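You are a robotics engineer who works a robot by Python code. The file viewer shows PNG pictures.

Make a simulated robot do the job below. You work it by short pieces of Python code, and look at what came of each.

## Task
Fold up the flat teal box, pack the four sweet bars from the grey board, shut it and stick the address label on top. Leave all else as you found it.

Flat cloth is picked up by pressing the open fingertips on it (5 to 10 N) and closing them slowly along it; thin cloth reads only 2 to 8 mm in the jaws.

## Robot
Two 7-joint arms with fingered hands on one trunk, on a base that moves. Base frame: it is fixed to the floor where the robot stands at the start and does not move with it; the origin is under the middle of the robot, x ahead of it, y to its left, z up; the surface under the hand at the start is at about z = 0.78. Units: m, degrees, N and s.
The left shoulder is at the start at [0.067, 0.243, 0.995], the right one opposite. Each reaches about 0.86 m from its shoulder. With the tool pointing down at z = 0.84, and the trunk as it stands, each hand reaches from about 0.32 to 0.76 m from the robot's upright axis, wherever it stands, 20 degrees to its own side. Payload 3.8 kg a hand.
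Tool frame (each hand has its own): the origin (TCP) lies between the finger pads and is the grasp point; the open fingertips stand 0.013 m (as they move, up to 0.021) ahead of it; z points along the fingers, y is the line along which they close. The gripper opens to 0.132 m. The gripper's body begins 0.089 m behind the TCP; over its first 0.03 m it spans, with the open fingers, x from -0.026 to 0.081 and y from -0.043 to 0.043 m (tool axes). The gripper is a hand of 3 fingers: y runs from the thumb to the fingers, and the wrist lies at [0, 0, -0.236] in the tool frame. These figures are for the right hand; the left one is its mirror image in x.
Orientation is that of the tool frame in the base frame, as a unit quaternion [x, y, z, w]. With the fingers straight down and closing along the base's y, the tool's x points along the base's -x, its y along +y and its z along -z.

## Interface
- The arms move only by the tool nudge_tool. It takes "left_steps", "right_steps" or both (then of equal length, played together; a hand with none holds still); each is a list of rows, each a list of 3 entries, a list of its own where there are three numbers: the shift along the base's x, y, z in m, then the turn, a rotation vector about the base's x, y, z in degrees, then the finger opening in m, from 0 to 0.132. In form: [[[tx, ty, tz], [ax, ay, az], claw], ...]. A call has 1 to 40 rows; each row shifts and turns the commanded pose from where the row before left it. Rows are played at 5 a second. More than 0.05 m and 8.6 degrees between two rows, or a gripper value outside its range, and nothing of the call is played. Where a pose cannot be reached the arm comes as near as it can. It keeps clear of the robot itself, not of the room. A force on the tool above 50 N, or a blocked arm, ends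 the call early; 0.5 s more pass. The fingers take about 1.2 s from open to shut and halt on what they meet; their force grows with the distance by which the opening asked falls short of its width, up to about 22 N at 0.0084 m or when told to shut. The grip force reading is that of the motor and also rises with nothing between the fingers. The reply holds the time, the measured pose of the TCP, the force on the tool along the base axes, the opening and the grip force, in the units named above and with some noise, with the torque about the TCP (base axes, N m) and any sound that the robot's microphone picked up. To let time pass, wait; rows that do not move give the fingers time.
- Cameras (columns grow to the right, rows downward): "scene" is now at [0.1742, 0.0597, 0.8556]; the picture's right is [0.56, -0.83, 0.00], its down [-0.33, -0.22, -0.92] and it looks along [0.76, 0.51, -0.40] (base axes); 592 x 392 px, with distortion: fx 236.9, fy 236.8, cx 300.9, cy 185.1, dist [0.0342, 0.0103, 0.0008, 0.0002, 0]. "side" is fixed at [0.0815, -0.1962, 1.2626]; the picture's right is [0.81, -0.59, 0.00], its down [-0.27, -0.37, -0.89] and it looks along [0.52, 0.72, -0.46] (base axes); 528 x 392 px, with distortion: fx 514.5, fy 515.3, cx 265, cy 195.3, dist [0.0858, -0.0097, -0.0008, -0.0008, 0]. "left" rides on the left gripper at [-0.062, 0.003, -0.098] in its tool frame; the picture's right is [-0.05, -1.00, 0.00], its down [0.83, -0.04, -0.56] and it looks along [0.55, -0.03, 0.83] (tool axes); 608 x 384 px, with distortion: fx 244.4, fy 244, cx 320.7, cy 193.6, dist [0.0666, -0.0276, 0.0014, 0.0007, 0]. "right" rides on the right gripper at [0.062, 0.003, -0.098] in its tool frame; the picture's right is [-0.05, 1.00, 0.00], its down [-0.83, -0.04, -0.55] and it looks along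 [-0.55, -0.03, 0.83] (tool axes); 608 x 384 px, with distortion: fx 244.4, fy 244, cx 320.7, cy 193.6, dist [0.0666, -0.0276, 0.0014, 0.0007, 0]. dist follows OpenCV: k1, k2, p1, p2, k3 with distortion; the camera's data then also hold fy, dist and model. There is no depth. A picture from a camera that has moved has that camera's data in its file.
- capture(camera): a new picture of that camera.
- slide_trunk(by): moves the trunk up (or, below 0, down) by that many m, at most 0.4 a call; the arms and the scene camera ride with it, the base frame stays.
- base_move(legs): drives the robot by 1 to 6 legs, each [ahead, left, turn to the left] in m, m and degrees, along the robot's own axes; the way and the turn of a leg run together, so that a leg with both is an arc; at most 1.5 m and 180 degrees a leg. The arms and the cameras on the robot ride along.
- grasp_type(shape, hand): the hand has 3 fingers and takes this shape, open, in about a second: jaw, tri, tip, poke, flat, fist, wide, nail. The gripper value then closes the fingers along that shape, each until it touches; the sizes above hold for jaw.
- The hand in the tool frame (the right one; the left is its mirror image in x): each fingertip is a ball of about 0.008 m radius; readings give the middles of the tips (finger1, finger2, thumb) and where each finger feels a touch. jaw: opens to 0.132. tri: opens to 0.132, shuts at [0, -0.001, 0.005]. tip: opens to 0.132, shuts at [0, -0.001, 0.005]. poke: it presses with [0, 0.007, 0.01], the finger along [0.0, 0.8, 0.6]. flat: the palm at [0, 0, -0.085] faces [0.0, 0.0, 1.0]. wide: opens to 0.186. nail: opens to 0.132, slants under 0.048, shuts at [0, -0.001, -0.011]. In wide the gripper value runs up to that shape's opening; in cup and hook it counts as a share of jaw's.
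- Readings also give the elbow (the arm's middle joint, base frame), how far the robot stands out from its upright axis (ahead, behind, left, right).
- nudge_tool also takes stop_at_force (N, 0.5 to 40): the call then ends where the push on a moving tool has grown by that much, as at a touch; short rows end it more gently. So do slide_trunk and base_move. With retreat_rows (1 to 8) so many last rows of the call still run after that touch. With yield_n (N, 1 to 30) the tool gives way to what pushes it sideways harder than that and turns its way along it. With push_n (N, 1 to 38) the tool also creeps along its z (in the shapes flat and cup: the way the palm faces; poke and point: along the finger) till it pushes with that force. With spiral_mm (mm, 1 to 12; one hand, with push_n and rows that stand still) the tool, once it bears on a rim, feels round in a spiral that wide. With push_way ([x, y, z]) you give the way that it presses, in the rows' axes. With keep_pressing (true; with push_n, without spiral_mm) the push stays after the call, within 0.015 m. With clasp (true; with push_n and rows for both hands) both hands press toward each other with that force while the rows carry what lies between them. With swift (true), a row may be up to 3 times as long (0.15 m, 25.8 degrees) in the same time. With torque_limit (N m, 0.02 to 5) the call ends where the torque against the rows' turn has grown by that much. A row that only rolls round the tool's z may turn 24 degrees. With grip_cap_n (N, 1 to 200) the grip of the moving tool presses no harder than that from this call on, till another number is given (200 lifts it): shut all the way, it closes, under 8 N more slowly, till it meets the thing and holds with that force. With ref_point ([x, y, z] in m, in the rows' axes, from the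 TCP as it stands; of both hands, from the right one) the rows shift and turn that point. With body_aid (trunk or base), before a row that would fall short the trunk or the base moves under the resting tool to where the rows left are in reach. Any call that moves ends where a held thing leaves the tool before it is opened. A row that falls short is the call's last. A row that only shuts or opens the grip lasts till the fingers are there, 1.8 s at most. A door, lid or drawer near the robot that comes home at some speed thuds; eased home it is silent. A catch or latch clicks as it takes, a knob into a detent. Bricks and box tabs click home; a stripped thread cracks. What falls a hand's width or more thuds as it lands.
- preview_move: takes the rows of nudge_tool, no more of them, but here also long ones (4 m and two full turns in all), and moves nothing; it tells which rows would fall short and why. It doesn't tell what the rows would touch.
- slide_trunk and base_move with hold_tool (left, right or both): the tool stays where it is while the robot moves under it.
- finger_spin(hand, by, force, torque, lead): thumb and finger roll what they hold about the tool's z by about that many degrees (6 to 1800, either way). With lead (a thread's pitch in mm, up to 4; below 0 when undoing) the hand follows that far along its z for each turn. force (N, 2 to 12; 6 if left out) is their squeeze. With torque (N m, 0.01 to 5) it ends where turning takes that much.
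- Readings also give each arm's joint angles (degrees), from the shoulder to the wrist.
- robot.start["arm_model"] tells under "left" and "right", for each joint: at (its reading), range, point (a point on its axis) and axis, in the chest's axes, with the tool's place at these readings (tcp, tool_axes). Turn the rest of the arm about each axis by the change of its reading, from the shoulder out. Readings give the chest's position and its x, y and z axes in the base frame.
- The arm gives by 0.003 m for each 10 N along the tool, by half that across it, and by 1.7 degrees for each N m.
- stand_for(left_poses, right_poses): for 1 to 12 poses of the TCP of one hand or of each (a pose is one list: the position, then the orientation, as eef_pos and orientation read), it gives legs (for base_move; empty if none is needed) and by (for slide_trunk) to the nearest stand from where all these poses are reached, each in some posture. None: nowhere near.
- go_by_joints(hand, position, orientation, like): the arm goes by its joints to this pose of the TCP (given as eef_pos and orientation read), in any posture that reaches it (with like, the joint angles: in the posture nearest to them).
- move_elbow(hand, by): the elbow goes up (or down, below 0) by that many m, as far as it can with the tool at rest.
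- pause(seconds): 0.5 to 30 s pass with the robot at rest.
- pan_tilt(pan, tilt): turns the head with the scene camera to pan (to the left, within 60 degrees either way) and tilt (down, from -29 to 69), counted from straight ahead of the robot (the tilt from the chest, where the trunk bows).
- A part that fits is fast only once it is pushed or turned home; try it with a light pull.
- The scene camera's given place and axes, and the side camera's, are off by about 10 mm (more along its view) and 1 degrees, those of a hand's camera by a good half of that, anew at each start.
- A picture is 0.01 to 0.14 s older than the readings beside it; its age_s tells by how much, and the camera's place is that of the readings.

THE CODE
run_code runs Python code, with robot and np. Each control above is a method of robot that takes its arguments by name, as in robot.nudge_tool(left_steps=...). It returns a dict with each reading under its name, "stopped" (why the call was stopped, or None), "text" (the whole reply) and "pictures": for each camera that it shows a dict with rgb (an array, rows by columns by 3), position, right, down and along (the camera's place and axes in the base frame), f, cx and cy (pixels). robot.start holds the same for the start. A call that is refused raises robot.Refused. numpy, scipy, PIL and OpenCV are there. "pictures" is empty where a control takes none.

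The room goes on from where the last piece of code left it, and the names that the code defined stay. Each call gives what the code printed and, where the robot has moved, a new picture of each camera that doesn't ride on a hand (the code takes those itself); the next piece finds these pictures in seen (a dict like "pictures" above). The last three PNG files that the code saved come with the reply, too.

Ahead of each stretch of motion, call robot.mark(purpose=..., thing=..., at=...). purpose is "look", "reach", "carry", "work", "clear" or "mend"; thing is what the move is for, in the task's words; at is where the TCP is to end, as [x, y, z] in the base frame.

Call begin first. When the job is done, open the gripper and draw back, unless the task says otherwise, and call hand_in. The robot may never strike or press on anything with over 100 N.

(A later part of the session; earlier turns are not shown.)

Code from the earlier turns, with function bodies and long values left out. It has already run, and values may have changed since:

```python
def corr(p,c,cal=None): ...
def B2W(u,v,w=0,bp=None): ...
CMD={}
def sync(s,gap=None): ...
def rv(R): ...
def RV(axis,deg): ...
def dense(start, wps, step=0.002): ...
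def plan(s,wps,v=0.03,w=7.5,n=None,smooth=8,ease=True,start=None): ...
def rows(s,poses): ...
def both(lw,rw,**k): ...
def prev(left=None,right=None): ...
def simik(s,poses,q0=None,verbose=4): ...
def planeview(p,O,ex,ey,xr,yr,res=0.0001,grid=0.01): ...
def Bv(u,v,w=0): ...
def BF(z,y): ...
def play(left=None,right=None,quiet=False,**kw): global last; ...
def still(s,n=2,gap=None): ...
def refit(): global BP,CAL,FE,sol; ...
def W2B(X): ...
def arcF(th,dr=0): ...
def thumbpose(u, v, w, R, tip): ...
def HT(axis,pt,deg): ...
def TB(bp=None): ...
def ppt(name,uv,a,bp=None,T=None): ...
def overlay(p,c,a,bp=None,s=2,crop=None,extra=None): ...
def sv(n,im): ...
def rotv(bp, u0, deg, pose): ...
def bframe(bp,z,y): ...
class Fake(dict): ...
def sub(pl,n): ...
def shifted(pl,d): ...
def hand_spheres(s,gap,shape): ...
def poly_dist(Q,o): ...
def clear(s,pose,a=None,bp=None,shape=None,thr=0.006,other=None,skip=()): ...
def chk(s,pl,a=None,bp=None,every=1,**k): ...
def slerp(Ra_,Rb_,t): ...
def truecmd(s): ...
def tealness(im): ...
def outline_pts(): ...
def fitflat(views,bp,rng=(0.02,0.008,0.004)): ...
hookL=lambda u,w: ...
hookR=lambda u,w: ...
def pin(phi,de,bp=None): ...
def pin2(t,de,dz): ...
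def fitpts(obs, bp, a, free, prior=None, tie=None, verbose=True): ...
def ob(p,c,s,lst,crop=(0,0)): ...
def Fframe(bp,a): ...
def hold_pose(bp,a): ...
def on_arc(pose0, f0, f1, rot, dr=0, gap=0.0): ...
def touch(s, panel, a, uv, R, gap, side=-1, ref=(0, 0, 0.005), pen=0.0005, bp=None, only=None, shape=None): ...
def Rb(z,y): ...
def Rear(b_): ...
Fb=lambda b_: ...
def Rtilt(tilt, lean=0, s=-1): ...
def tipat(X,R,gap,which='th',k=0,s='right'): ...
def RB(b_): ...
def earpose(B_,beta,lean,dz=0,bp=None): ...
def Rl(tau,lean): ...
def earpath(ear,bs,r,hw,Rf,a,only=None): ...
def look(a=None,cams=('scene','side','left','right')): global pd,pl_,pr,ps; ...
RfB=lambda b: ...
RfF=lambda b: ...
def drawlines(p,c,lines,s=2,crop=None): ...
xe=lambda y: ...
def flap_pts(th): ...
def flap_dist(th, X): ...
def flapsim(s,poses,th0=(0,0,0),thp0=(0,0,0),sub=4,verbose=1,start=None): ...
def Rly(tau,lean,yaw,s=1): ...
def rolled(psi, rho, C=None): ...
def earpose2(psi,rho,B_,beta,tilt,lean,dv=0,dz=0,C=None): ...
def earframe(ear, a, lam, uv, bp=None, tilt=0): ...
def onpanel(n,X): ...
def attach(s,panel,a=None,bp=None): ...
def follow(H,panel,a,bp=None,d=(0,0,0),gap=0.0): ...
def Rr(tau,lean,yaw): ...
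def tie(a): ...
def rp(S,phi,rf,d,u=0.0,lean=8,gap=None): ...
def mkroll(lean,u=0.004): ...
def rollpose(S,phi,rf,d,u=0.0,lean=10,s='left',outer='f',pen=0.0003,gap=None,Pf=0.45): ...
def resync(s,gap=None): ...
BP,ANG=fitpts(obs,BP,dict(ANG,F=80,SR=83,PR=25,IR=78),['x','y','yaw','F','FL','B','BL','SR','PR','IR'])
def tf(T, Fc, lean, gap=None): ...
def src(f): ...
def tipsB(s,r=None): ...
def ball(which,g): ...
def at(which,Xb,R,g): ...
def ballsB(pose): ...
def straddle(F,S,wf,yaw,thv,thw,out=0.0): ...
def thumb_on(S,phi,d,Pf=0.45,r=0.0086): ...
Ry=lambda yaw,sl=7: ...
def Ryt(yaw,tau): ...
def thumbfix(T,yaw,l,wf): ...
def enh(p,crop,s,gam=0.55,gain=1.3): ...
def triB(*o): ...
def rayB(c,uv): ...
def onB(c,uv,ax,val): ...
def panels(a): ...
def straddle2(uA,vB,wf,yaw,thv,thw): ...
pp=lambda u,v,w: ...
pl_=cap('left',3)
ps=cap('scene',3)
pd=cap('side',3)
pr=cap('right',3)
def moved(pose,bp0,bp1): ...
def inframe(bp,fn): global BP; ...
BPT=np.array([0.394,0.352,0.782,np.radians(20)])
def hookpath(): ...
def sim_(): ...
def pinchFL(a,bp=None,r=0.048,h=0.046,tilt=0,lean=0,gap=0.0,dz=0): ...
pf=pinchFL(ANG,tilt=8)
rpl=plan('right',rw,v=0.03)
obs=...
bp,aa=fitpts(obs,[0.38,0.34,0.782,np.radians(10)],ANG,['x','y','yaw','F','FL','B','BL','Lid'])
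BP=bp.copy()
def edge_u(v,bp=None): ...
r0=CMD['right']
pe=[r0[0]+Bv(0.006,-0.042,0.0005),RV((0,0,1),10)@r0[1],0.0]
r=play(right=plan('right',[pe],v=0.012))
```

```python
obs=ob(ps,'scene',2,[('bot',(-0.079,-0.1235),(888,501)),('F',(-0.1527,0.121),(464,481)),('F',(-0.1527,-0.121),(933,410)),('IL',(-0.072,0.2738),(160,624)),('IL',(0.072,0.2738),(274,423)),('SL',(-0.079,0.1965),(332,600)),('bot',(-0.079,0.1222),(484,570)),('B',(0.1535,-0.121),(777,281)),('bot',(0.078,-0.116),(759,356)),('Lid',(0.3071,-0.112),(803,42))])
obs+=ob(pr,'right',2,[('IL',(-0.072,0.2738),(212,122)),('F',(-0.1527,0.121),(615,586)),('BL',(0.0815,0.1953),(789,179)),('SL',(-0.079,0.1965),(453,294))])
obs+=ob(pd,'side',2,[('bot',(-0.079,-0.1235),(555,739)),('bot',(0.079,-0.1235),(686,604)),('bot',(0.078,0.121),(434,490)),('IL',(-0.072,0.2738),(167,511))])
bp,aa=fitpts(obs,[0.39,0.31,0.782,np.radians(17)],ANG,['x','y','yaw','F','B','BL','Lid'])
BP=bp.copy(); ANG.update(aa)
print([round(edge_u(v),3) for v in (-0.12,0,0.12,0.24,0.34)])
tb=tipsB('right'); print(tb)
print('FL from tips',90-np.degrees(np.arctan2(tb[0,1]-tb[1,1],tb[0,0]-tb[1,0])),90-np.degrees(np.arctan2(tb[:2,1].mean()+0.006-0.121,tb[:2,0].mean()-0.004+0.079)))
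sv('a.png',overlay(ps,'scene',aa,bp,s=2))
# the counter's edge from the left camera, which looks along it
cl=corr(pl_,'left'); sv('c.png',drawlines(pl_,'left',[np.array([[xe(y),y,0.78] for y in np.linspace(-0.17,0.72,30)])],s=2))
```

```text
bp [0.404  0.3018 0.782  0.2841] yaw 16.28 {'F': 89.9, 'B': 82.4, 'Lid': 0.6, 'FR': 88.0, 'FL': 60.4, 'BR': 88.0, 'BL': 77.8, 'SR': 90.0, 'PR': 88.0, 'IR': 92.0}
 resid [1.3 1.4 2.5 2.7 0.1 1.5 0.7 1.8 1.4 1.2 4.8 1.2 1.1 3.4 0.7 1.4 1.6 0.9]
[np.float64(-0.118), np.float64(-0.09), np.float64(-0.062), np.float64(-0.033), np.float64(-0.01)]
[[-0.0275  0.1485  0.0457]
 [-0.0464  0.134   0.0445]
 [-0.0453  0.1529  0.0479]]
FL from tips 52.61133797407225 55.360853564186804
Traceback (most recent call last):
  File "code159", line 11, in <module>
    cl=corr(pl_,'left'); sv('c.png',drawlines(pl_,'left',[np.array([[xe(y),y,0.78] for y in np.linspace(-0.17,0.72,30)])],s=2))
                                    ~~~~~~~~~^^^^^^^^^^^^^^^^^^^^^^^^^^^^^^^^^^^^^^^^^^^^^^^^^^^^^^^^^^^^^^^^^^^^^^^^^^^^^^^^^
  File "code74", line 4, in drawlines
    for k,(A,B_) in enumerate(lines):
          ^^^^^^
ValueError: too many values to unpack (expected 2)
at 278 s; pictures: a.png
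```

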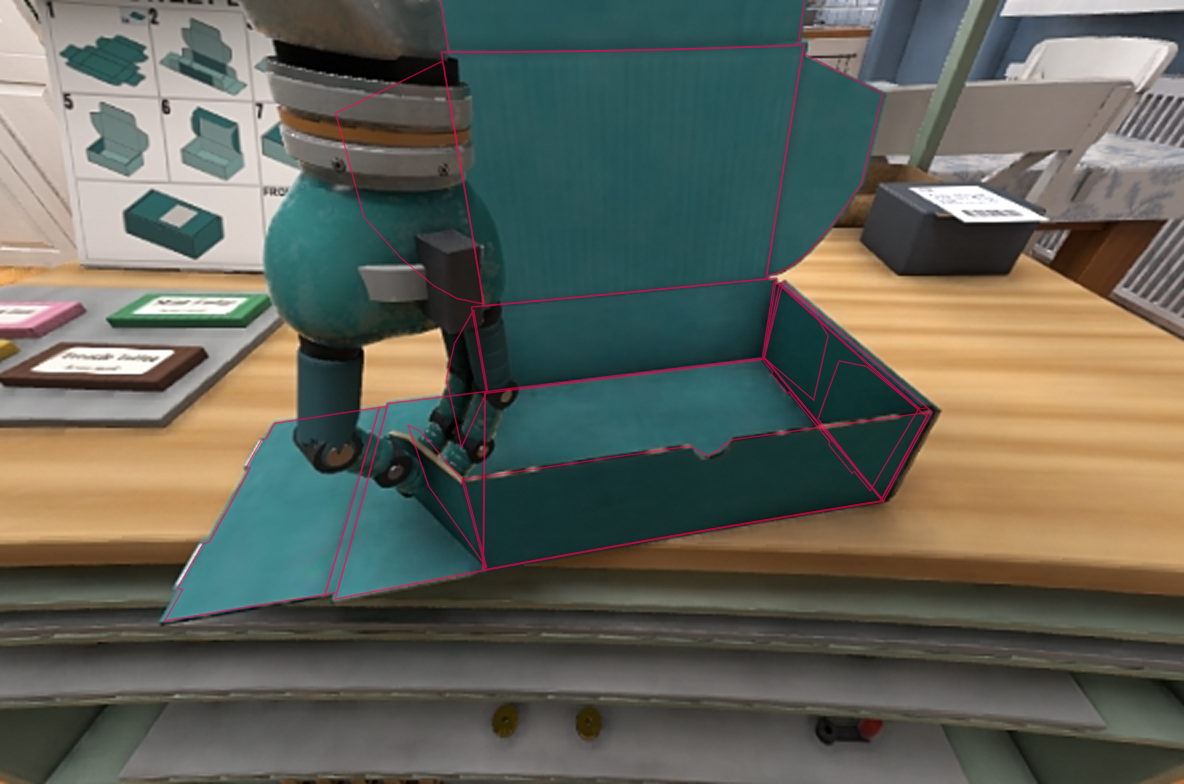

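```python
ANG['FL']=54
q=pinchFL(ANG,tilt=8); print(W2B(q[0]),W2B(CMD['right'][0]),np.degrees(rv(q[1]@CMD['right'][1].T)))
off=W2B(CMD['right'][0])-W2B(q[0])
# expected box pose after the pull: 2.5 degrees more about the pinch point
c=CMD['right'][0][:2]; Rz=RV((0,0,1),2.5)[:2,:2]; c2=c+Bv(-0.016,0)[:2]
BP2=np.r_[c2+Rz@(BP[:2]-c),0.782,BP[3]+np.radians(2.5)]
pull=moved(CMD['right'],BP,BP2); pull[1]=CMD['right'][1]
fold=[]
for t in np.linspace(0,1,9)[1:]:
    fold.append(pinchFL({**ANG,'F':90+0.8*t,'FL':56.5+(115-56.5)*t},BP2,tilt=8+2*t,dz=off[2]-0.001*t))
rpl=plan('right',[pull],n=3,smooth=0,ease=False)+plan('right',fold,start=pull,w=7.5,v=0.02)
print(len(rpl),[round(edge_u(v,BP2),3) for v in (0.12,0.24,0.34)])
robot.mark(purpose='work',thing='teal box, front left ear',at=[float(x) for x in rpl[-1][0]])
r=play(right=rpl+[rpl[-1]])
BP=BP2.copy(); ANG.update(FL=115,F=90.5)
look(ANG)
```

```text
[-0.0403  0.1487  0.049 ] [-0.0402  0.1451  0.0513] [ 0.7096 -1.6606 -0.8463]
13 [np.float64(-0.046), np.float64(-0.013), np.float64(0.015)]
t 280.6 stopped None
right pos [0.3285, 0.3835, 0.8314] q [0.995, -0.054, -0.028, -0.08] F [-0.8, 0.9, 0.9] gap 0.0 grip 21.7 jaw J [86.4, 26.7, -78.5, 98.7, -100.9, 74.6, 5.7]
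  >> right_touch: [[0.0104, 0.0008, 0.0052], [-0.0127, 0.0026, 0.0063], [0.0007, -0.002, 0.004]]
  >> right joints allow a turn about the tool's z of: [190.0, -170.0]
  >> stops so far: 1
at 281 s; pictures: scene, side, a.png, c.png, b.png
```

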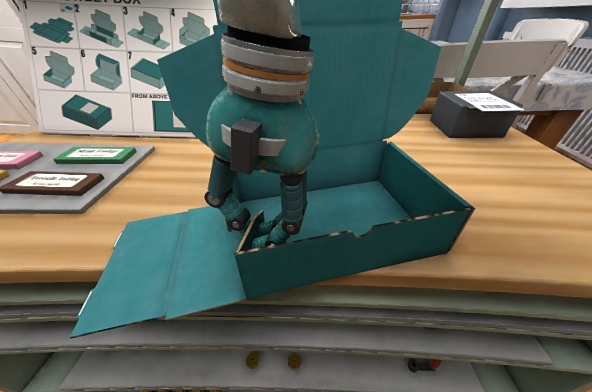

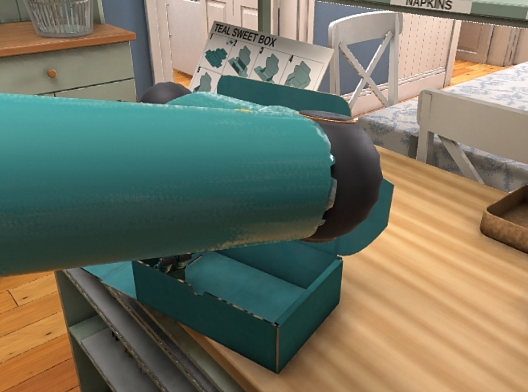

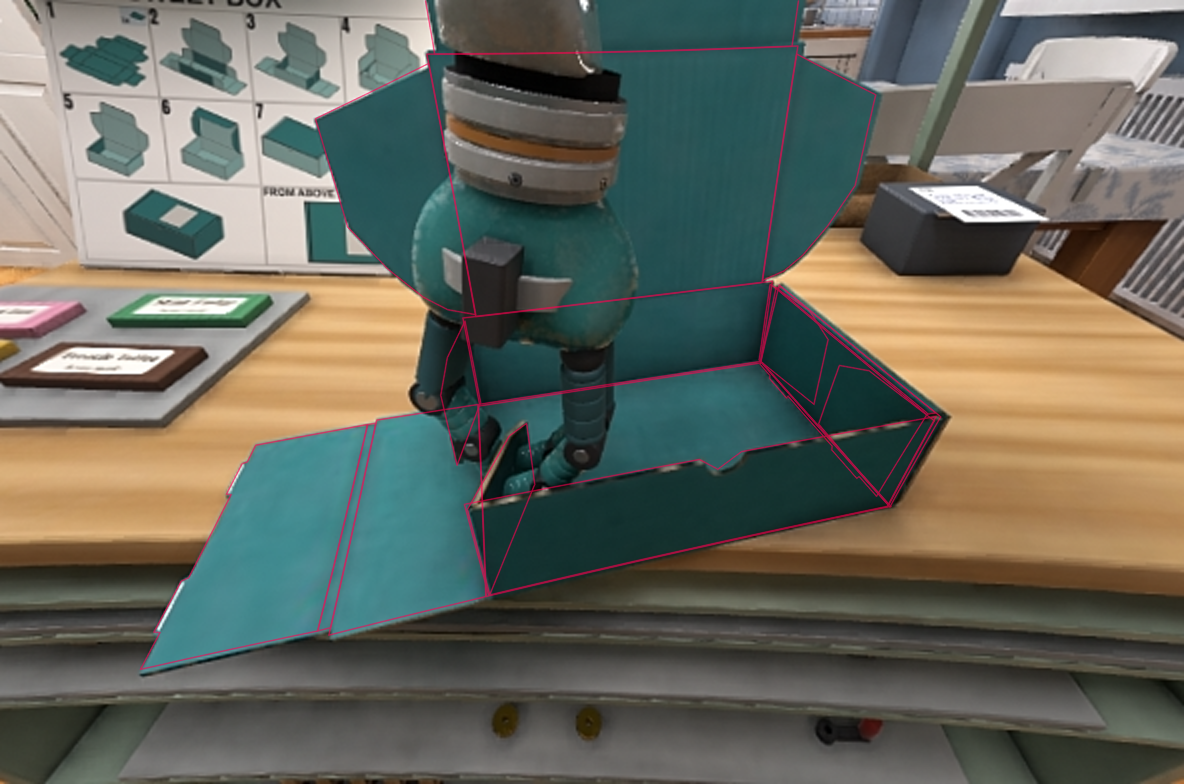

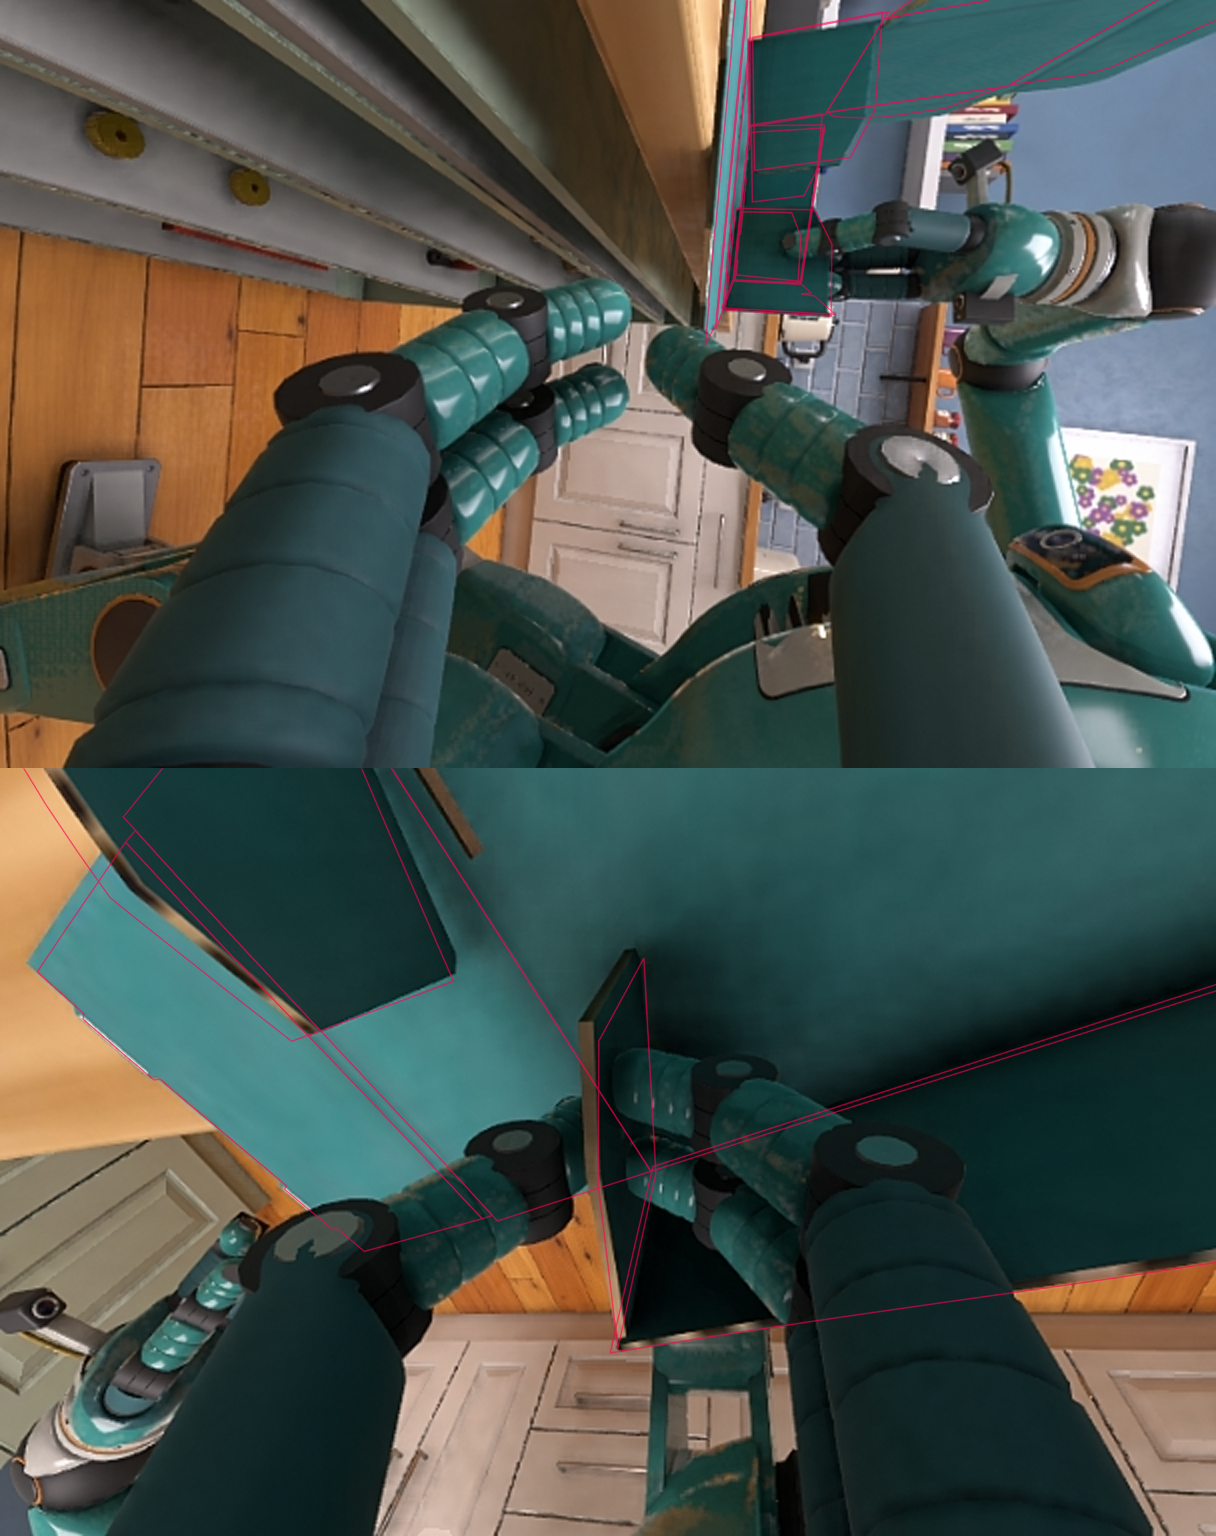

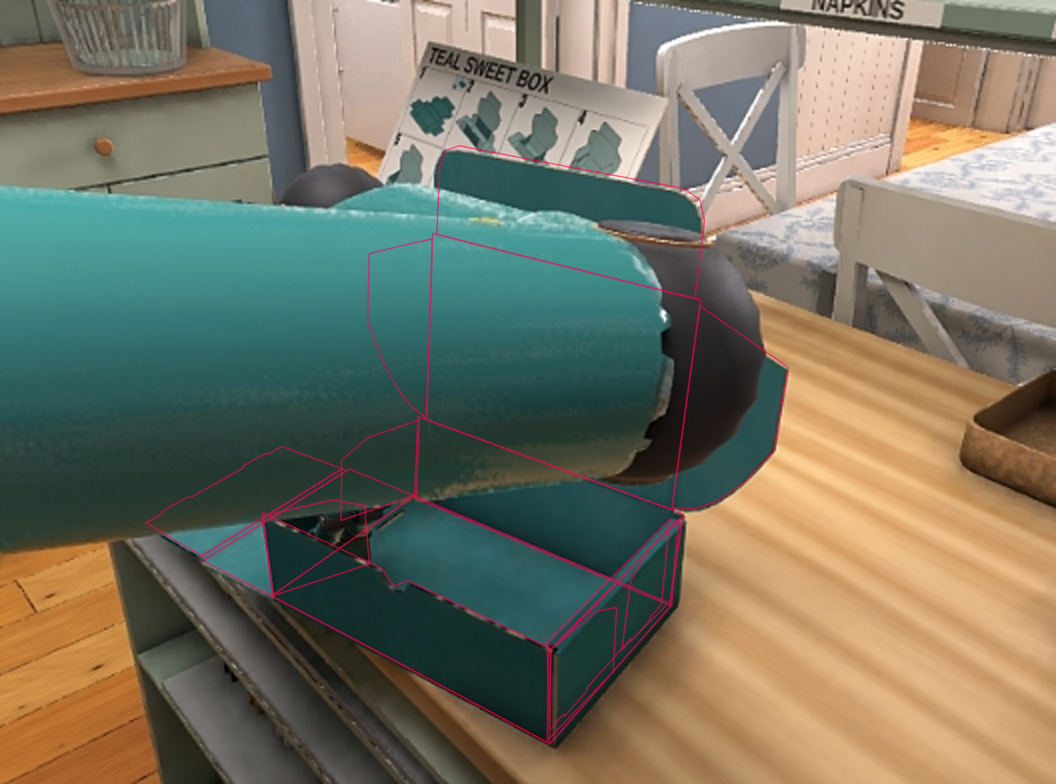

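```python
wait,hk,rl=hookpath()
lp=plan('left',[(B2W(-0.062,0.31,-0.03),wait[1],0.004)]+hk+rl[:1],v=0.016)
print(len(lp)); chk('left',lp,None,thr=0.012,other=CMD['right'])
o=flapsim('left',lp,start=CMD['left'],sub=10,verbose=4)
print(o[-1][0])
a={**ANG,'SL':o[-1][0][0],'PL':o[-1][0][1],'IL':o[-1][0][2]}; print(clear('right',CMD['right'],a,thr=0.02))
prev(left=lp+plan('left',rl[1:],start=lp[-1],v=0.03))
```

```text
19
  l 7 ['table:cam 10']
  l 8 ['table:cam 5']
  l 9 ['table:cam 5']
  l 10 ['table:f1tip0 11']
  l 11 ['table:f1tip0 10']
  l 17 ['otherhand:thtip0 6']
  l 18 ['otherhand:thtip0 0']
0 [-0.061  0.354 -0.015] 0.004 [-0. -0. -0.] []
4 [-0.059  0.295 -0.034] 0.004 [-0. -0. -0.] []
8 [-0.05   0.237 -0.029] 0.004 [8. 5. 5.] [('thprox0', 'I', np.float64(-0.0))]
12 [-0.046  0.218  0.031] 0.004 [26. 12. 11.] [('thtip0', 'I', np.float64(-0.1)), ('thprox0', 'I', np.float64(-0.0))]
16 [-0.031  0.183  0.081] 0.015 [53. 22. 19.] [('thtip0', 'I', np.float64(-0.3))]
[60.8583 24.622  21.1227]
['F:f2prox0 5', 'FL:thtip0 -2', 'IL:thprox0 9']
PREVIEW: every row is in reach
left fingertips at the last pose, as now bent (base frame): [[0.357, 0.422, 0.815], [0.335, 0.413, 0.812], [0.353, 0.398, 0.817]]
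at 281 s; pictures: scene, side
```

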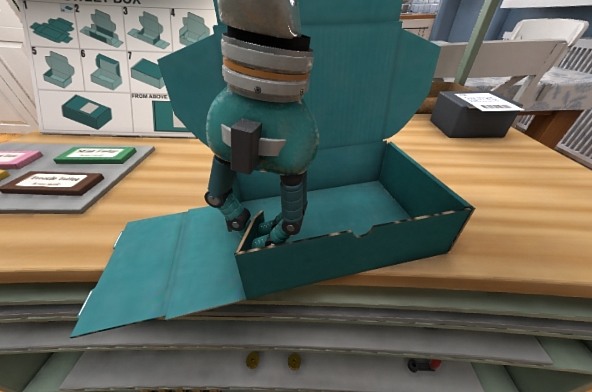

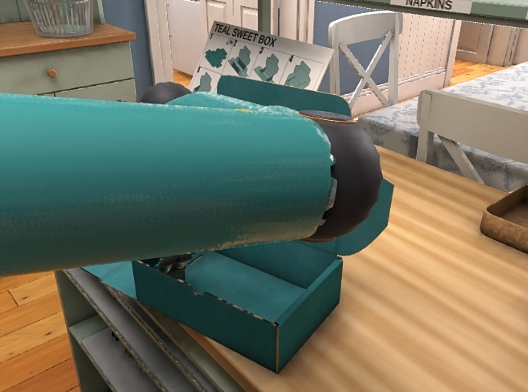

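```python
P_=lambda u,v,w,tau,lean,yaw,g=0.004:(B2W(u,v,w),Rly(tau,lean,yaw),g)
hk=[P_(-0.060,0.31,-0.03,79,3,15),P_(-0.053,0.268,-0.042,80,2,15),P_(-0.05,0.238,-0.036,80,2,15),P_(-0.05,0.230,-0.003,80,2,13),P_(-0.046,0.217,0.034,80,3,8),P_(-0.04,0.202,0.060,80,4,3)]
lp=plan('left',hk,v=0.018)
print(len(lp)); chk('left',lp,None,thr=0.010,other=CMD['right'])
o=flapsim('left',lp,start=CMD['left'],sub=10,verbose=0); print(o[-1][0])
r0=CMD['right']; rpl=plan('right',[(r0[0]+[0,0,-0.003],r0[1],0.0)],n=2,ease=False,smooth=0)
robot.mark(purpose='work',thing='teal box, left side wall',at=[float(x) for x in lp[-1][0]])
r=play(left=lp+[lp[-1]],right=rpl)
ANG.update(SL=o[-1][0][0],PL=o[-1][0][1],IL=o[-1][0][2],F=91.5)
look(ANG)
```

```text
15
  l 8 ['table:cam 9']
  l 10 ['table:f1tip0 10']
[43.7736 12.8025 10.9633]
t 284.3 stopped None
left pos [0.2908, 0.4787, 0.8466] q [-0.127, 0.757, -0.624, 0.146] F [-0.2, 0.2, -0.3] gap 0.0044 grip 0.1 wide J [-3.2, 55.8, -18.5, 114.5, -45.2, 36.3, -101.8]
right pos [0.3291, 0.3845, 0.8294] q [0.995, -0.052, -0.028, -0.081] F [0.4, -0.6, 5.8] gap 0.0 grip 21.9 jaw J [85.8, 26.3, -78.7, 98.0, -100.9, 74.2, 5.0]
  >> left_touch: [-, -, [-0.0002, -0.0171, 0.0093]]
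  >> right_touch: [[0.0114, 0.0017, 0.0057], [-0.0125, 0.002, 0.0062], [0.0, -0.0023, 0.0032]]
  >> left joints allow a turn about the tool's z of: [90.0, -360.0]
  >> right joints allow a turn about the tool's z of: [190.0, -170.0]
  >> stops so far: 1
at 284 s; pictures: scene, side, a.png, c.png, b.png
```

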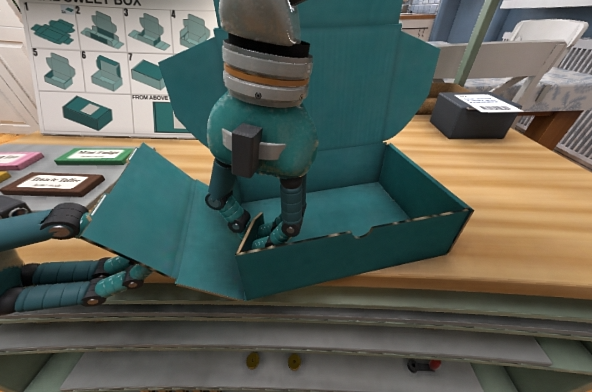

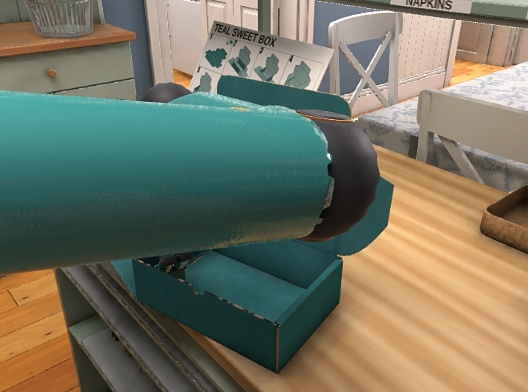

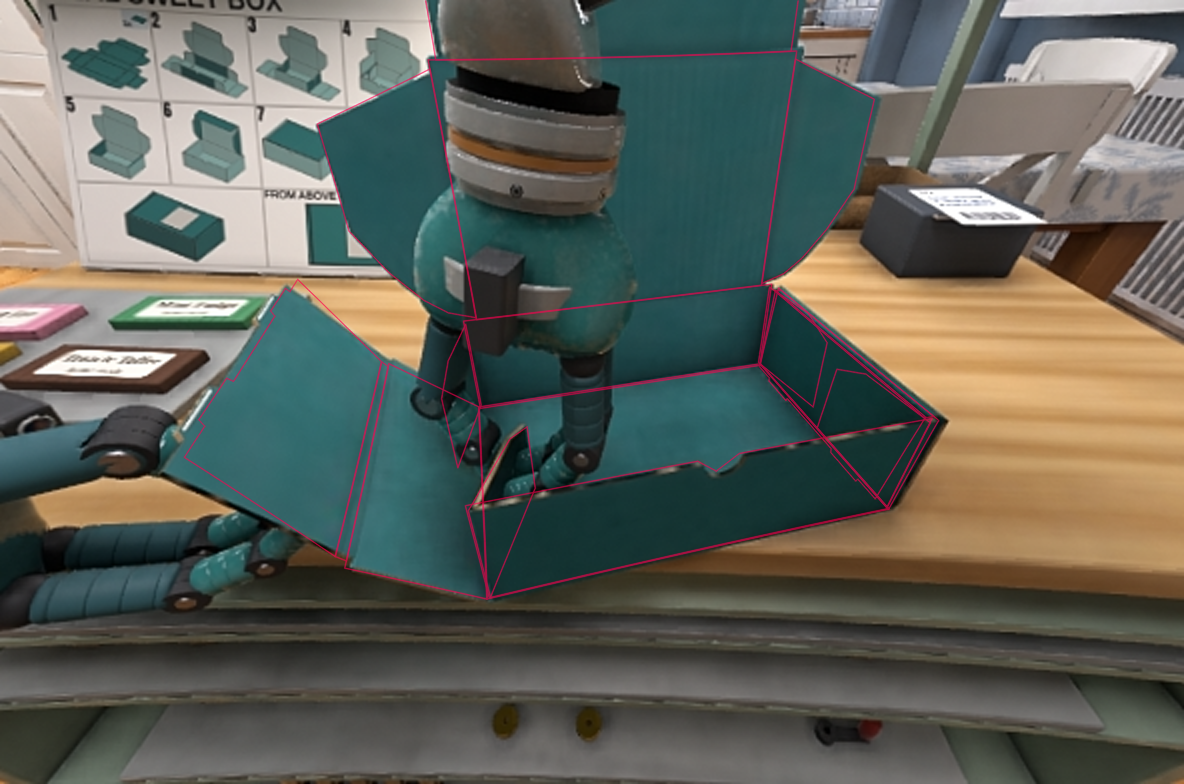

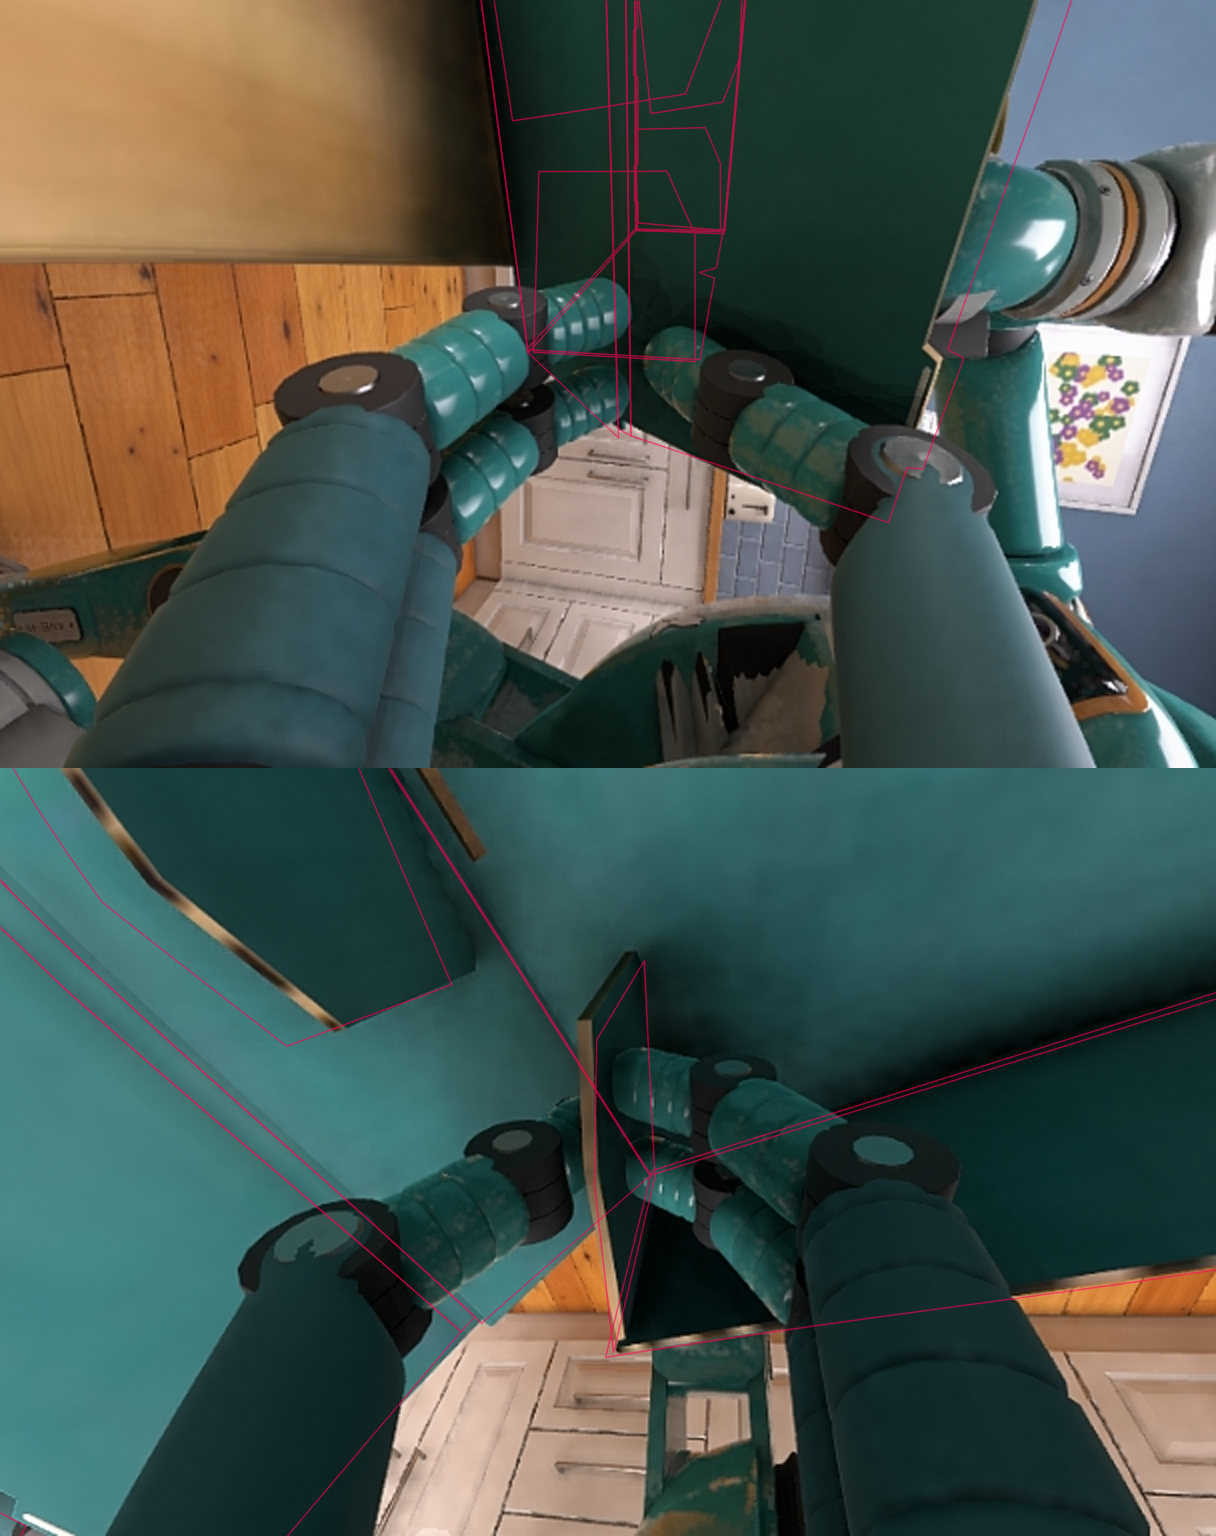

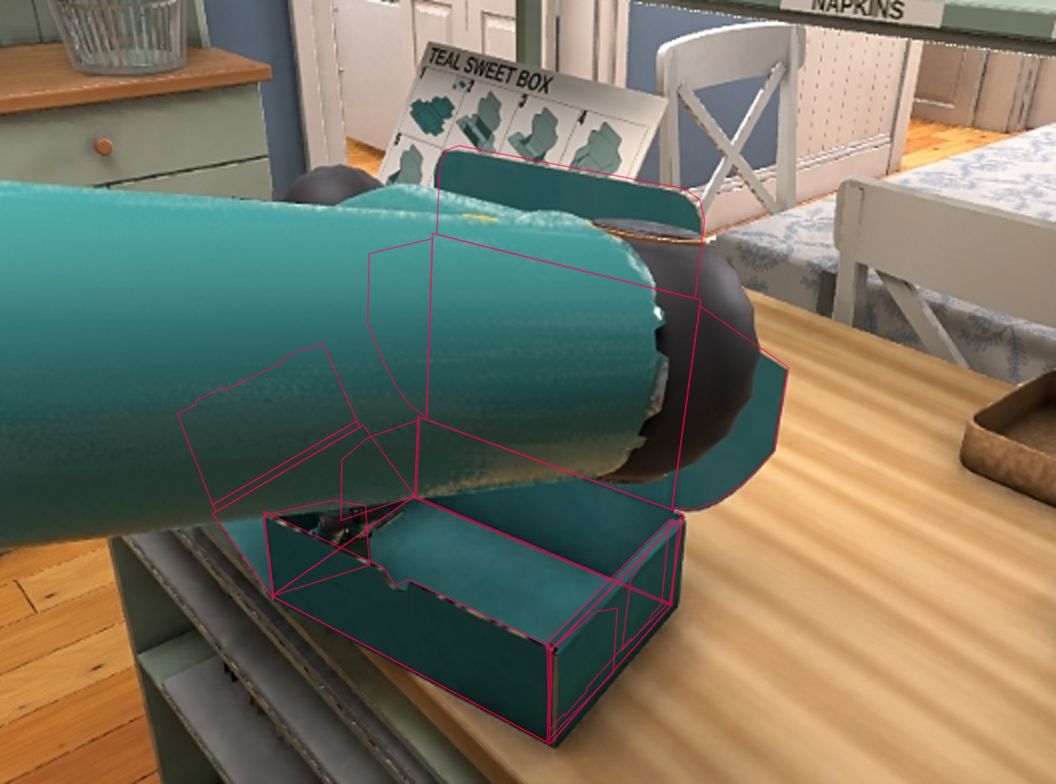

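```python
ANG.update(SL=43,PL=10,IL=8,BL=82)
sw=[pinchFL({**ANG,'F':90.8,'FL':e},tilt=10,dz=off[2]-0.001) for e in (108,100,91)]
e=sw[-1]; Rp=RV(Bv(1,0,0),10)@Ryt(180,0)
fp=at('fm',(-0.018,-0.045,0.0058),Rp,0.02)
rw=[[e[0],e[1],0.022],[e[0]+Bv(0,-0.004,0.042),e[1],0.022],[B2W(-0.025,0.06,0.095),slerp(e[1],Rp,0.6),0.02],[fp[0]+Bv(0,0.01,0.05),Rp,0.02],[fp[0]+[0,0,0.012],Rp,0.02]]
rpl=plan('right',sw,w=7.5)+plan('right',rw[:1],start=e,n=2,ease=False,smooth=0)+plan('right',rw[1:],start=rw[0],v=0.035,smooth=5)+plan('right',[fp],start=rw[-1],n=2,ease=False,smooth=0)
print(len(rpl),ballsB(fp)); chk('right',rpl[4:],{**ANG,'FL':88},thr=0.005,other=CMD['left'])
robot.mark(purpose='reach',thing='teal box, floor',at=[float(x) for x in fp[0]])
r=play(right=rpl)
ANG.update(FL=86,F=89)
look(ANG)
```

```text
17 [[-0.0063 -0.045   0.0058]
 [-0.0297 -0.045   0.0058]
 [-0.018  -0.009   0.0126]]
  r 0 ['FL:thtip0 -4']
  r 1 ['FL:thtip0 1']
  r 11 ['bot:f1tip0 3']
  r 12 ['table:f1tip0 -1', 'bot:f1tip0 -3']
t 289.2 stopped None
right pos [0.3871, 0.2678, 0.7991] q [0.983, 0.162, -0.012, -0.086] F [-2.5, -3.5, 9.7] gap 0.0204 grip 0.0 jaw J [79.7, 41.5, -78.8, 96.8, -98.3, 69.9, -37.3]
  >> right_touch: [[0.0109, 0.0149, 0.014], [-0.0125, 0.015, 0.0138], -]
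  >> right joints allow a turn about the tool's z of: [210.0, -130.0]
  >> stops so far: 1
at 289 s; pictures: scene, side, a.png, c.png, b.png
```

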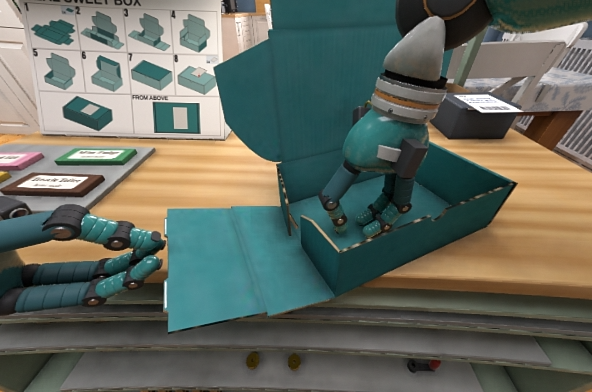

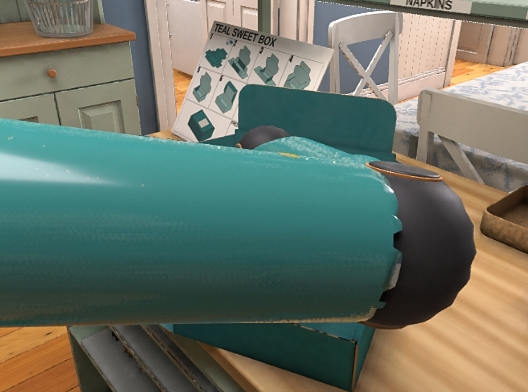

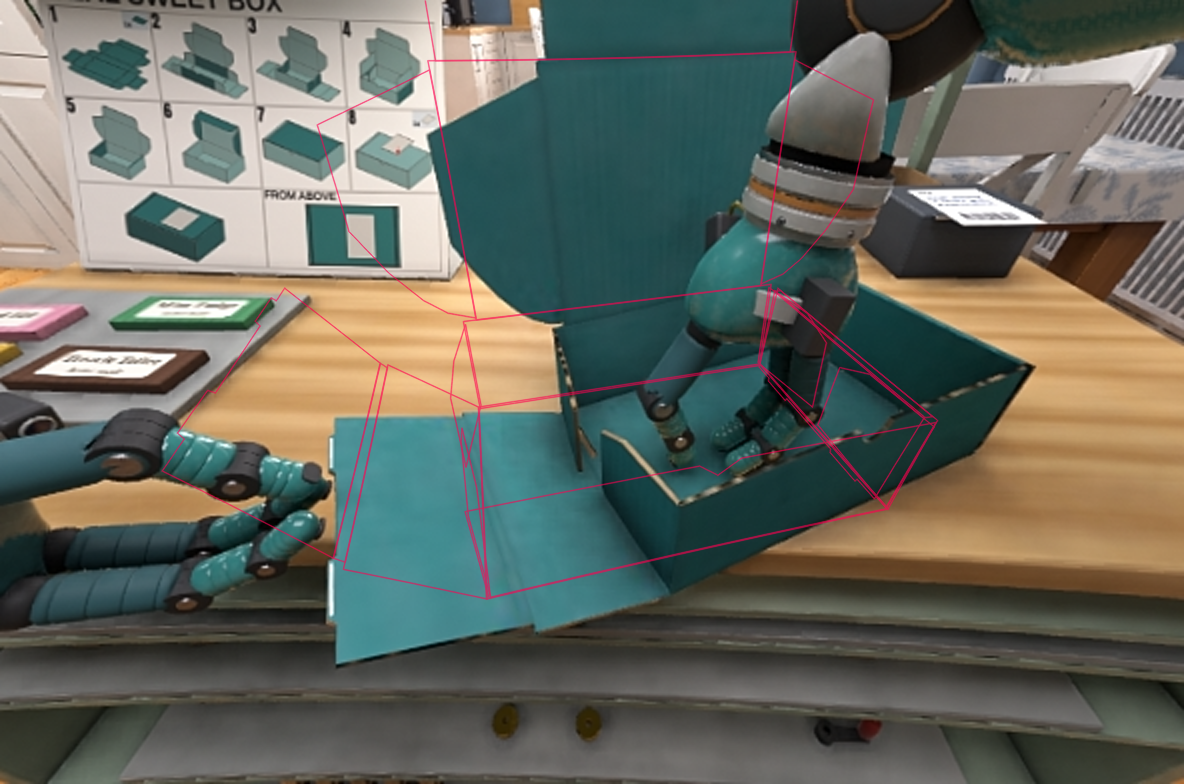

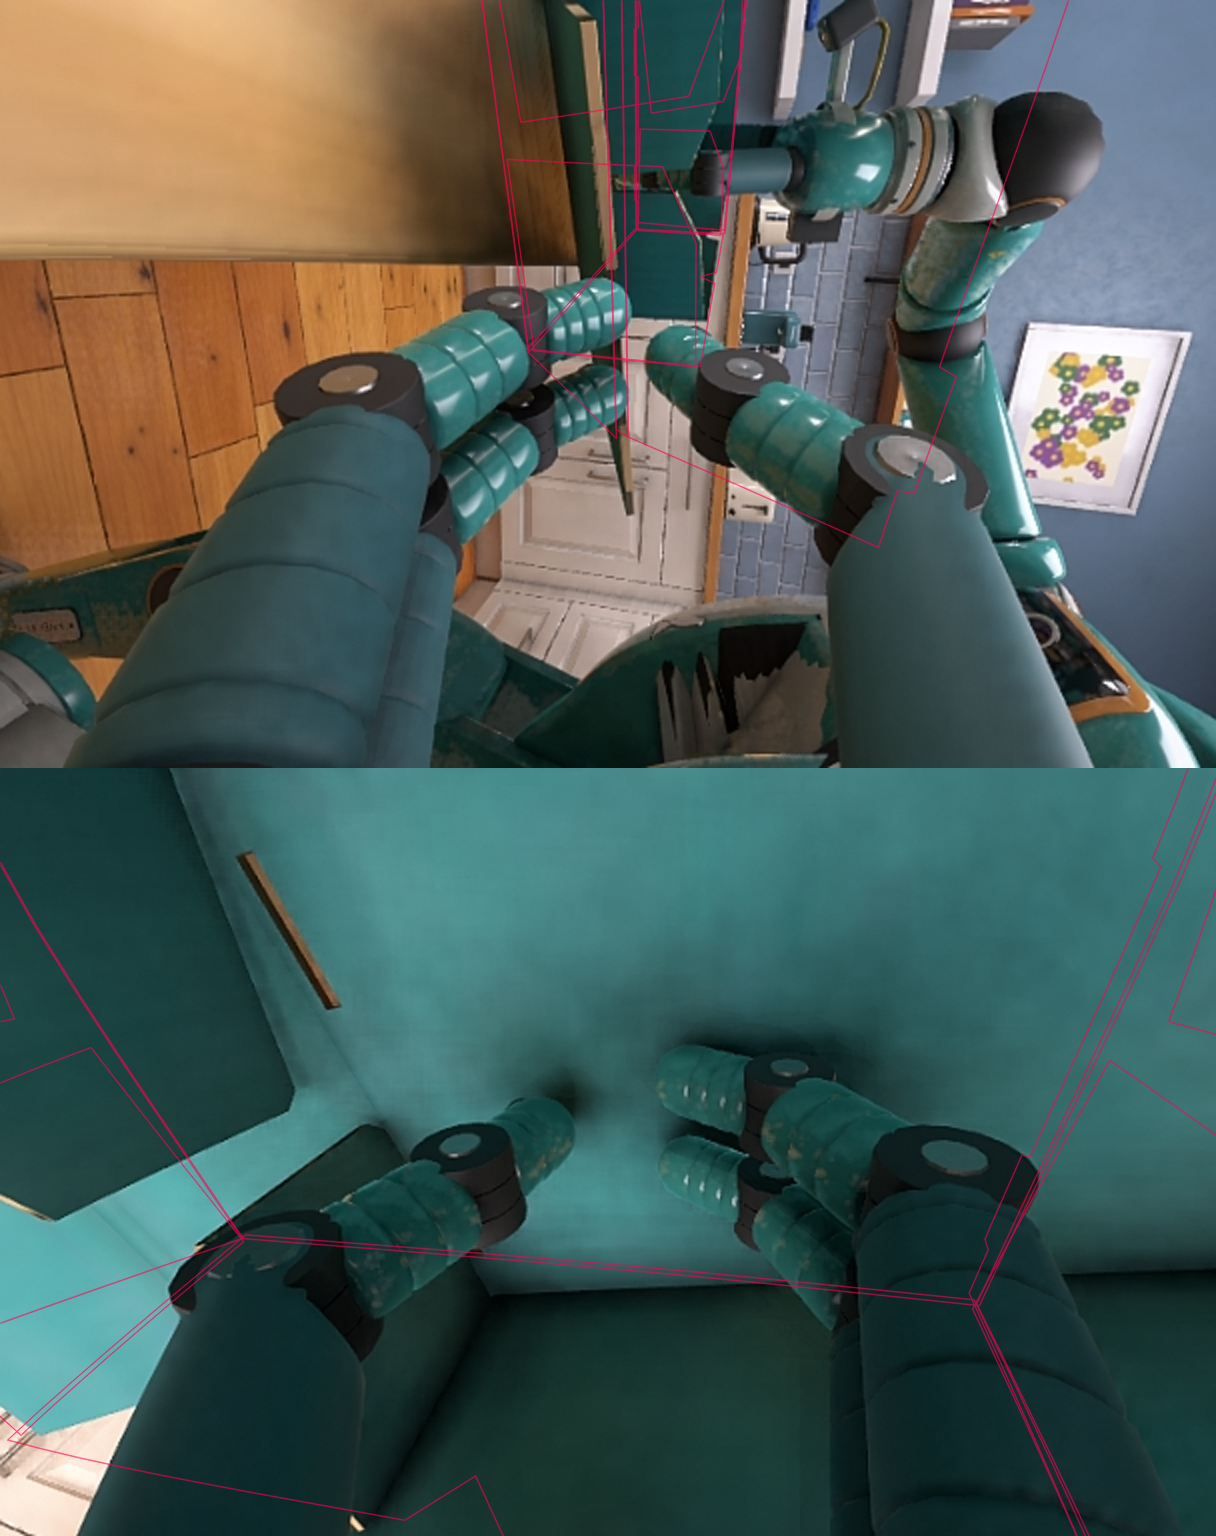

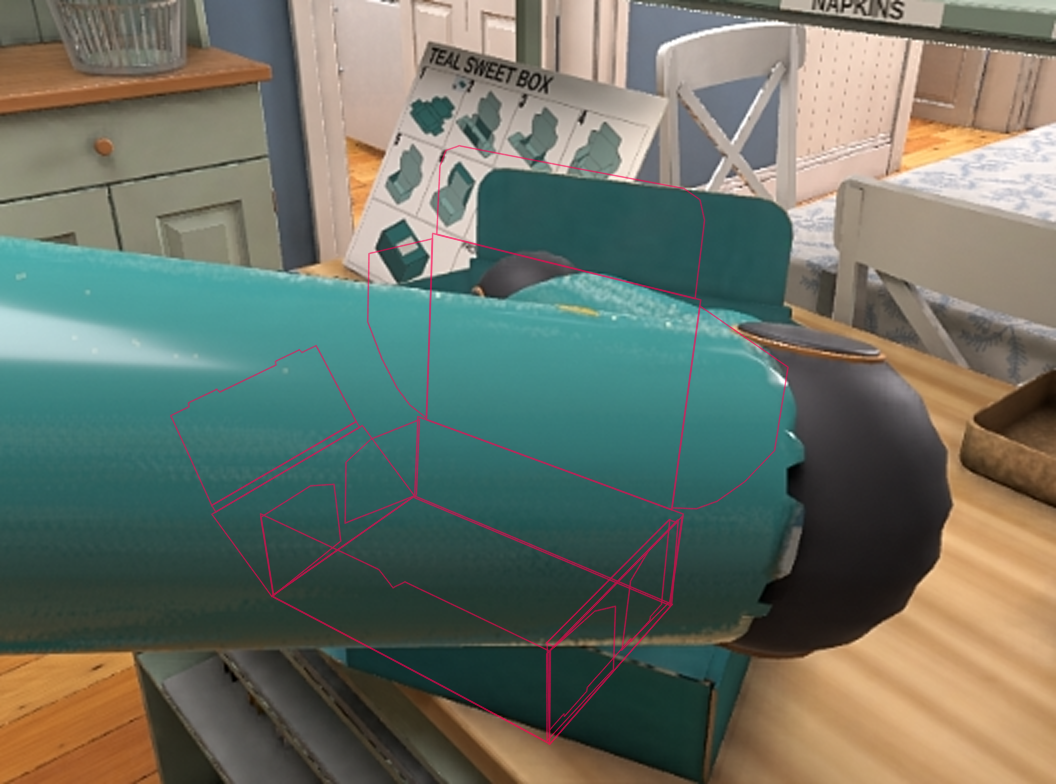

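```python
obs=ob(ps,'scene',2,[('bot',(-0.079,-0.1235),(975,452)),('F',(-0.1527,0.121),(680,503)),('F',(-0.1527,-0.121),(1026,368)),('IL',(-0.072,0.2738),(336,664)),('IL',(0.072,0.2738),(335,418)),('SL',(-0.079,0.1965),(536,630)),('SL',(0.079,0.1965),(463,413)),('bot',(-0.079,0.1222),(667,595)),('B',(0.1535,0.121),(554,324)),('Lid',(0.3071,0.112),(540,61)),('FL',(-0.1347,0.1953),(603,432)),('BL',(0.0815,0.1953),(580,472))])
obs+=ob(pr,'right',2,[('bot',(-0.078,0.12),(492,527)),('BL',(0.0815,0.1953),(290,335)),('BL',(0.1347,0.1953),(55,450)),('FL',(-0.0815,0.1953),(378,354)),('F',(-0.1527,0.121),(354,752))])
obs+=ob(pd,'side',2,[('SR',(-0.079,-0.1965),(713,682)),('T',(0.37,0.102),(482,175)),('T',(0.37,-0.102),(786,207))])
bp,aa=fitpts(obs,[0.41,0.23,0.782,np.radians(33)],{**ANG,'SL':21,'PL':3,'IL':3,'FL':78},['x','y','yaw','F','B','BL','FL','Lid','SL','PL'],tie=lambda a:a.update(IL=a['PL']))
BP=bp.copy(); ANG.update(aa)
print([round(edge_u(v),3) for v in (-0.12,0,0.12,0.24,0.34)]); print(tipsB('right'),tipsB('left'))
sv('a.png',overlay(ps,'scene',aa,bp,s=4,crop=(150,130,450,340))); sv('c.png',overlay(pr,'right',aa,bp,s=4,crop=(0,60,300,384)))
```

```text
bp [0.4204 0.2308 0.782  0.522 ] yaw 29.91 {'F': 90.5, 'B': 85.0, 'Lid': 0.1, 'FR': 88.0, 'FL': 86.4, 'BR': 88.0, 'BL': 76.9, 'SR': 90.0, 'SL': 19.4, 'PR': 88.0, 'PL': 1.0, 'IR': 92.0, 'IL': 1.0}
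 resid [ 0.8  1.5  0.7  1.2  1.4  1.   0.9  1.3  2.3  0.4  0.9  3.1  2.2  5.1  1.5  0.4 10.5  2.2  2.1  0.7]
[np.float64(-0.15), np.float64(-0.111), np.float64(-0.051), np.float64(0.01), np.float64(0.06)]
[[-0.0017  0.0301  0.0102]
 [-0.0247  0.0355  0.01  ]
 [-0.0064  0.0684  0.0165]] [[ 0.0231  0.2744  0.0541]
 [-0.001   0.2775  0.053 ]
 [ 0.0091  0.2739  0.0744]]
at 289 s; pictures: a.png, c.png
```

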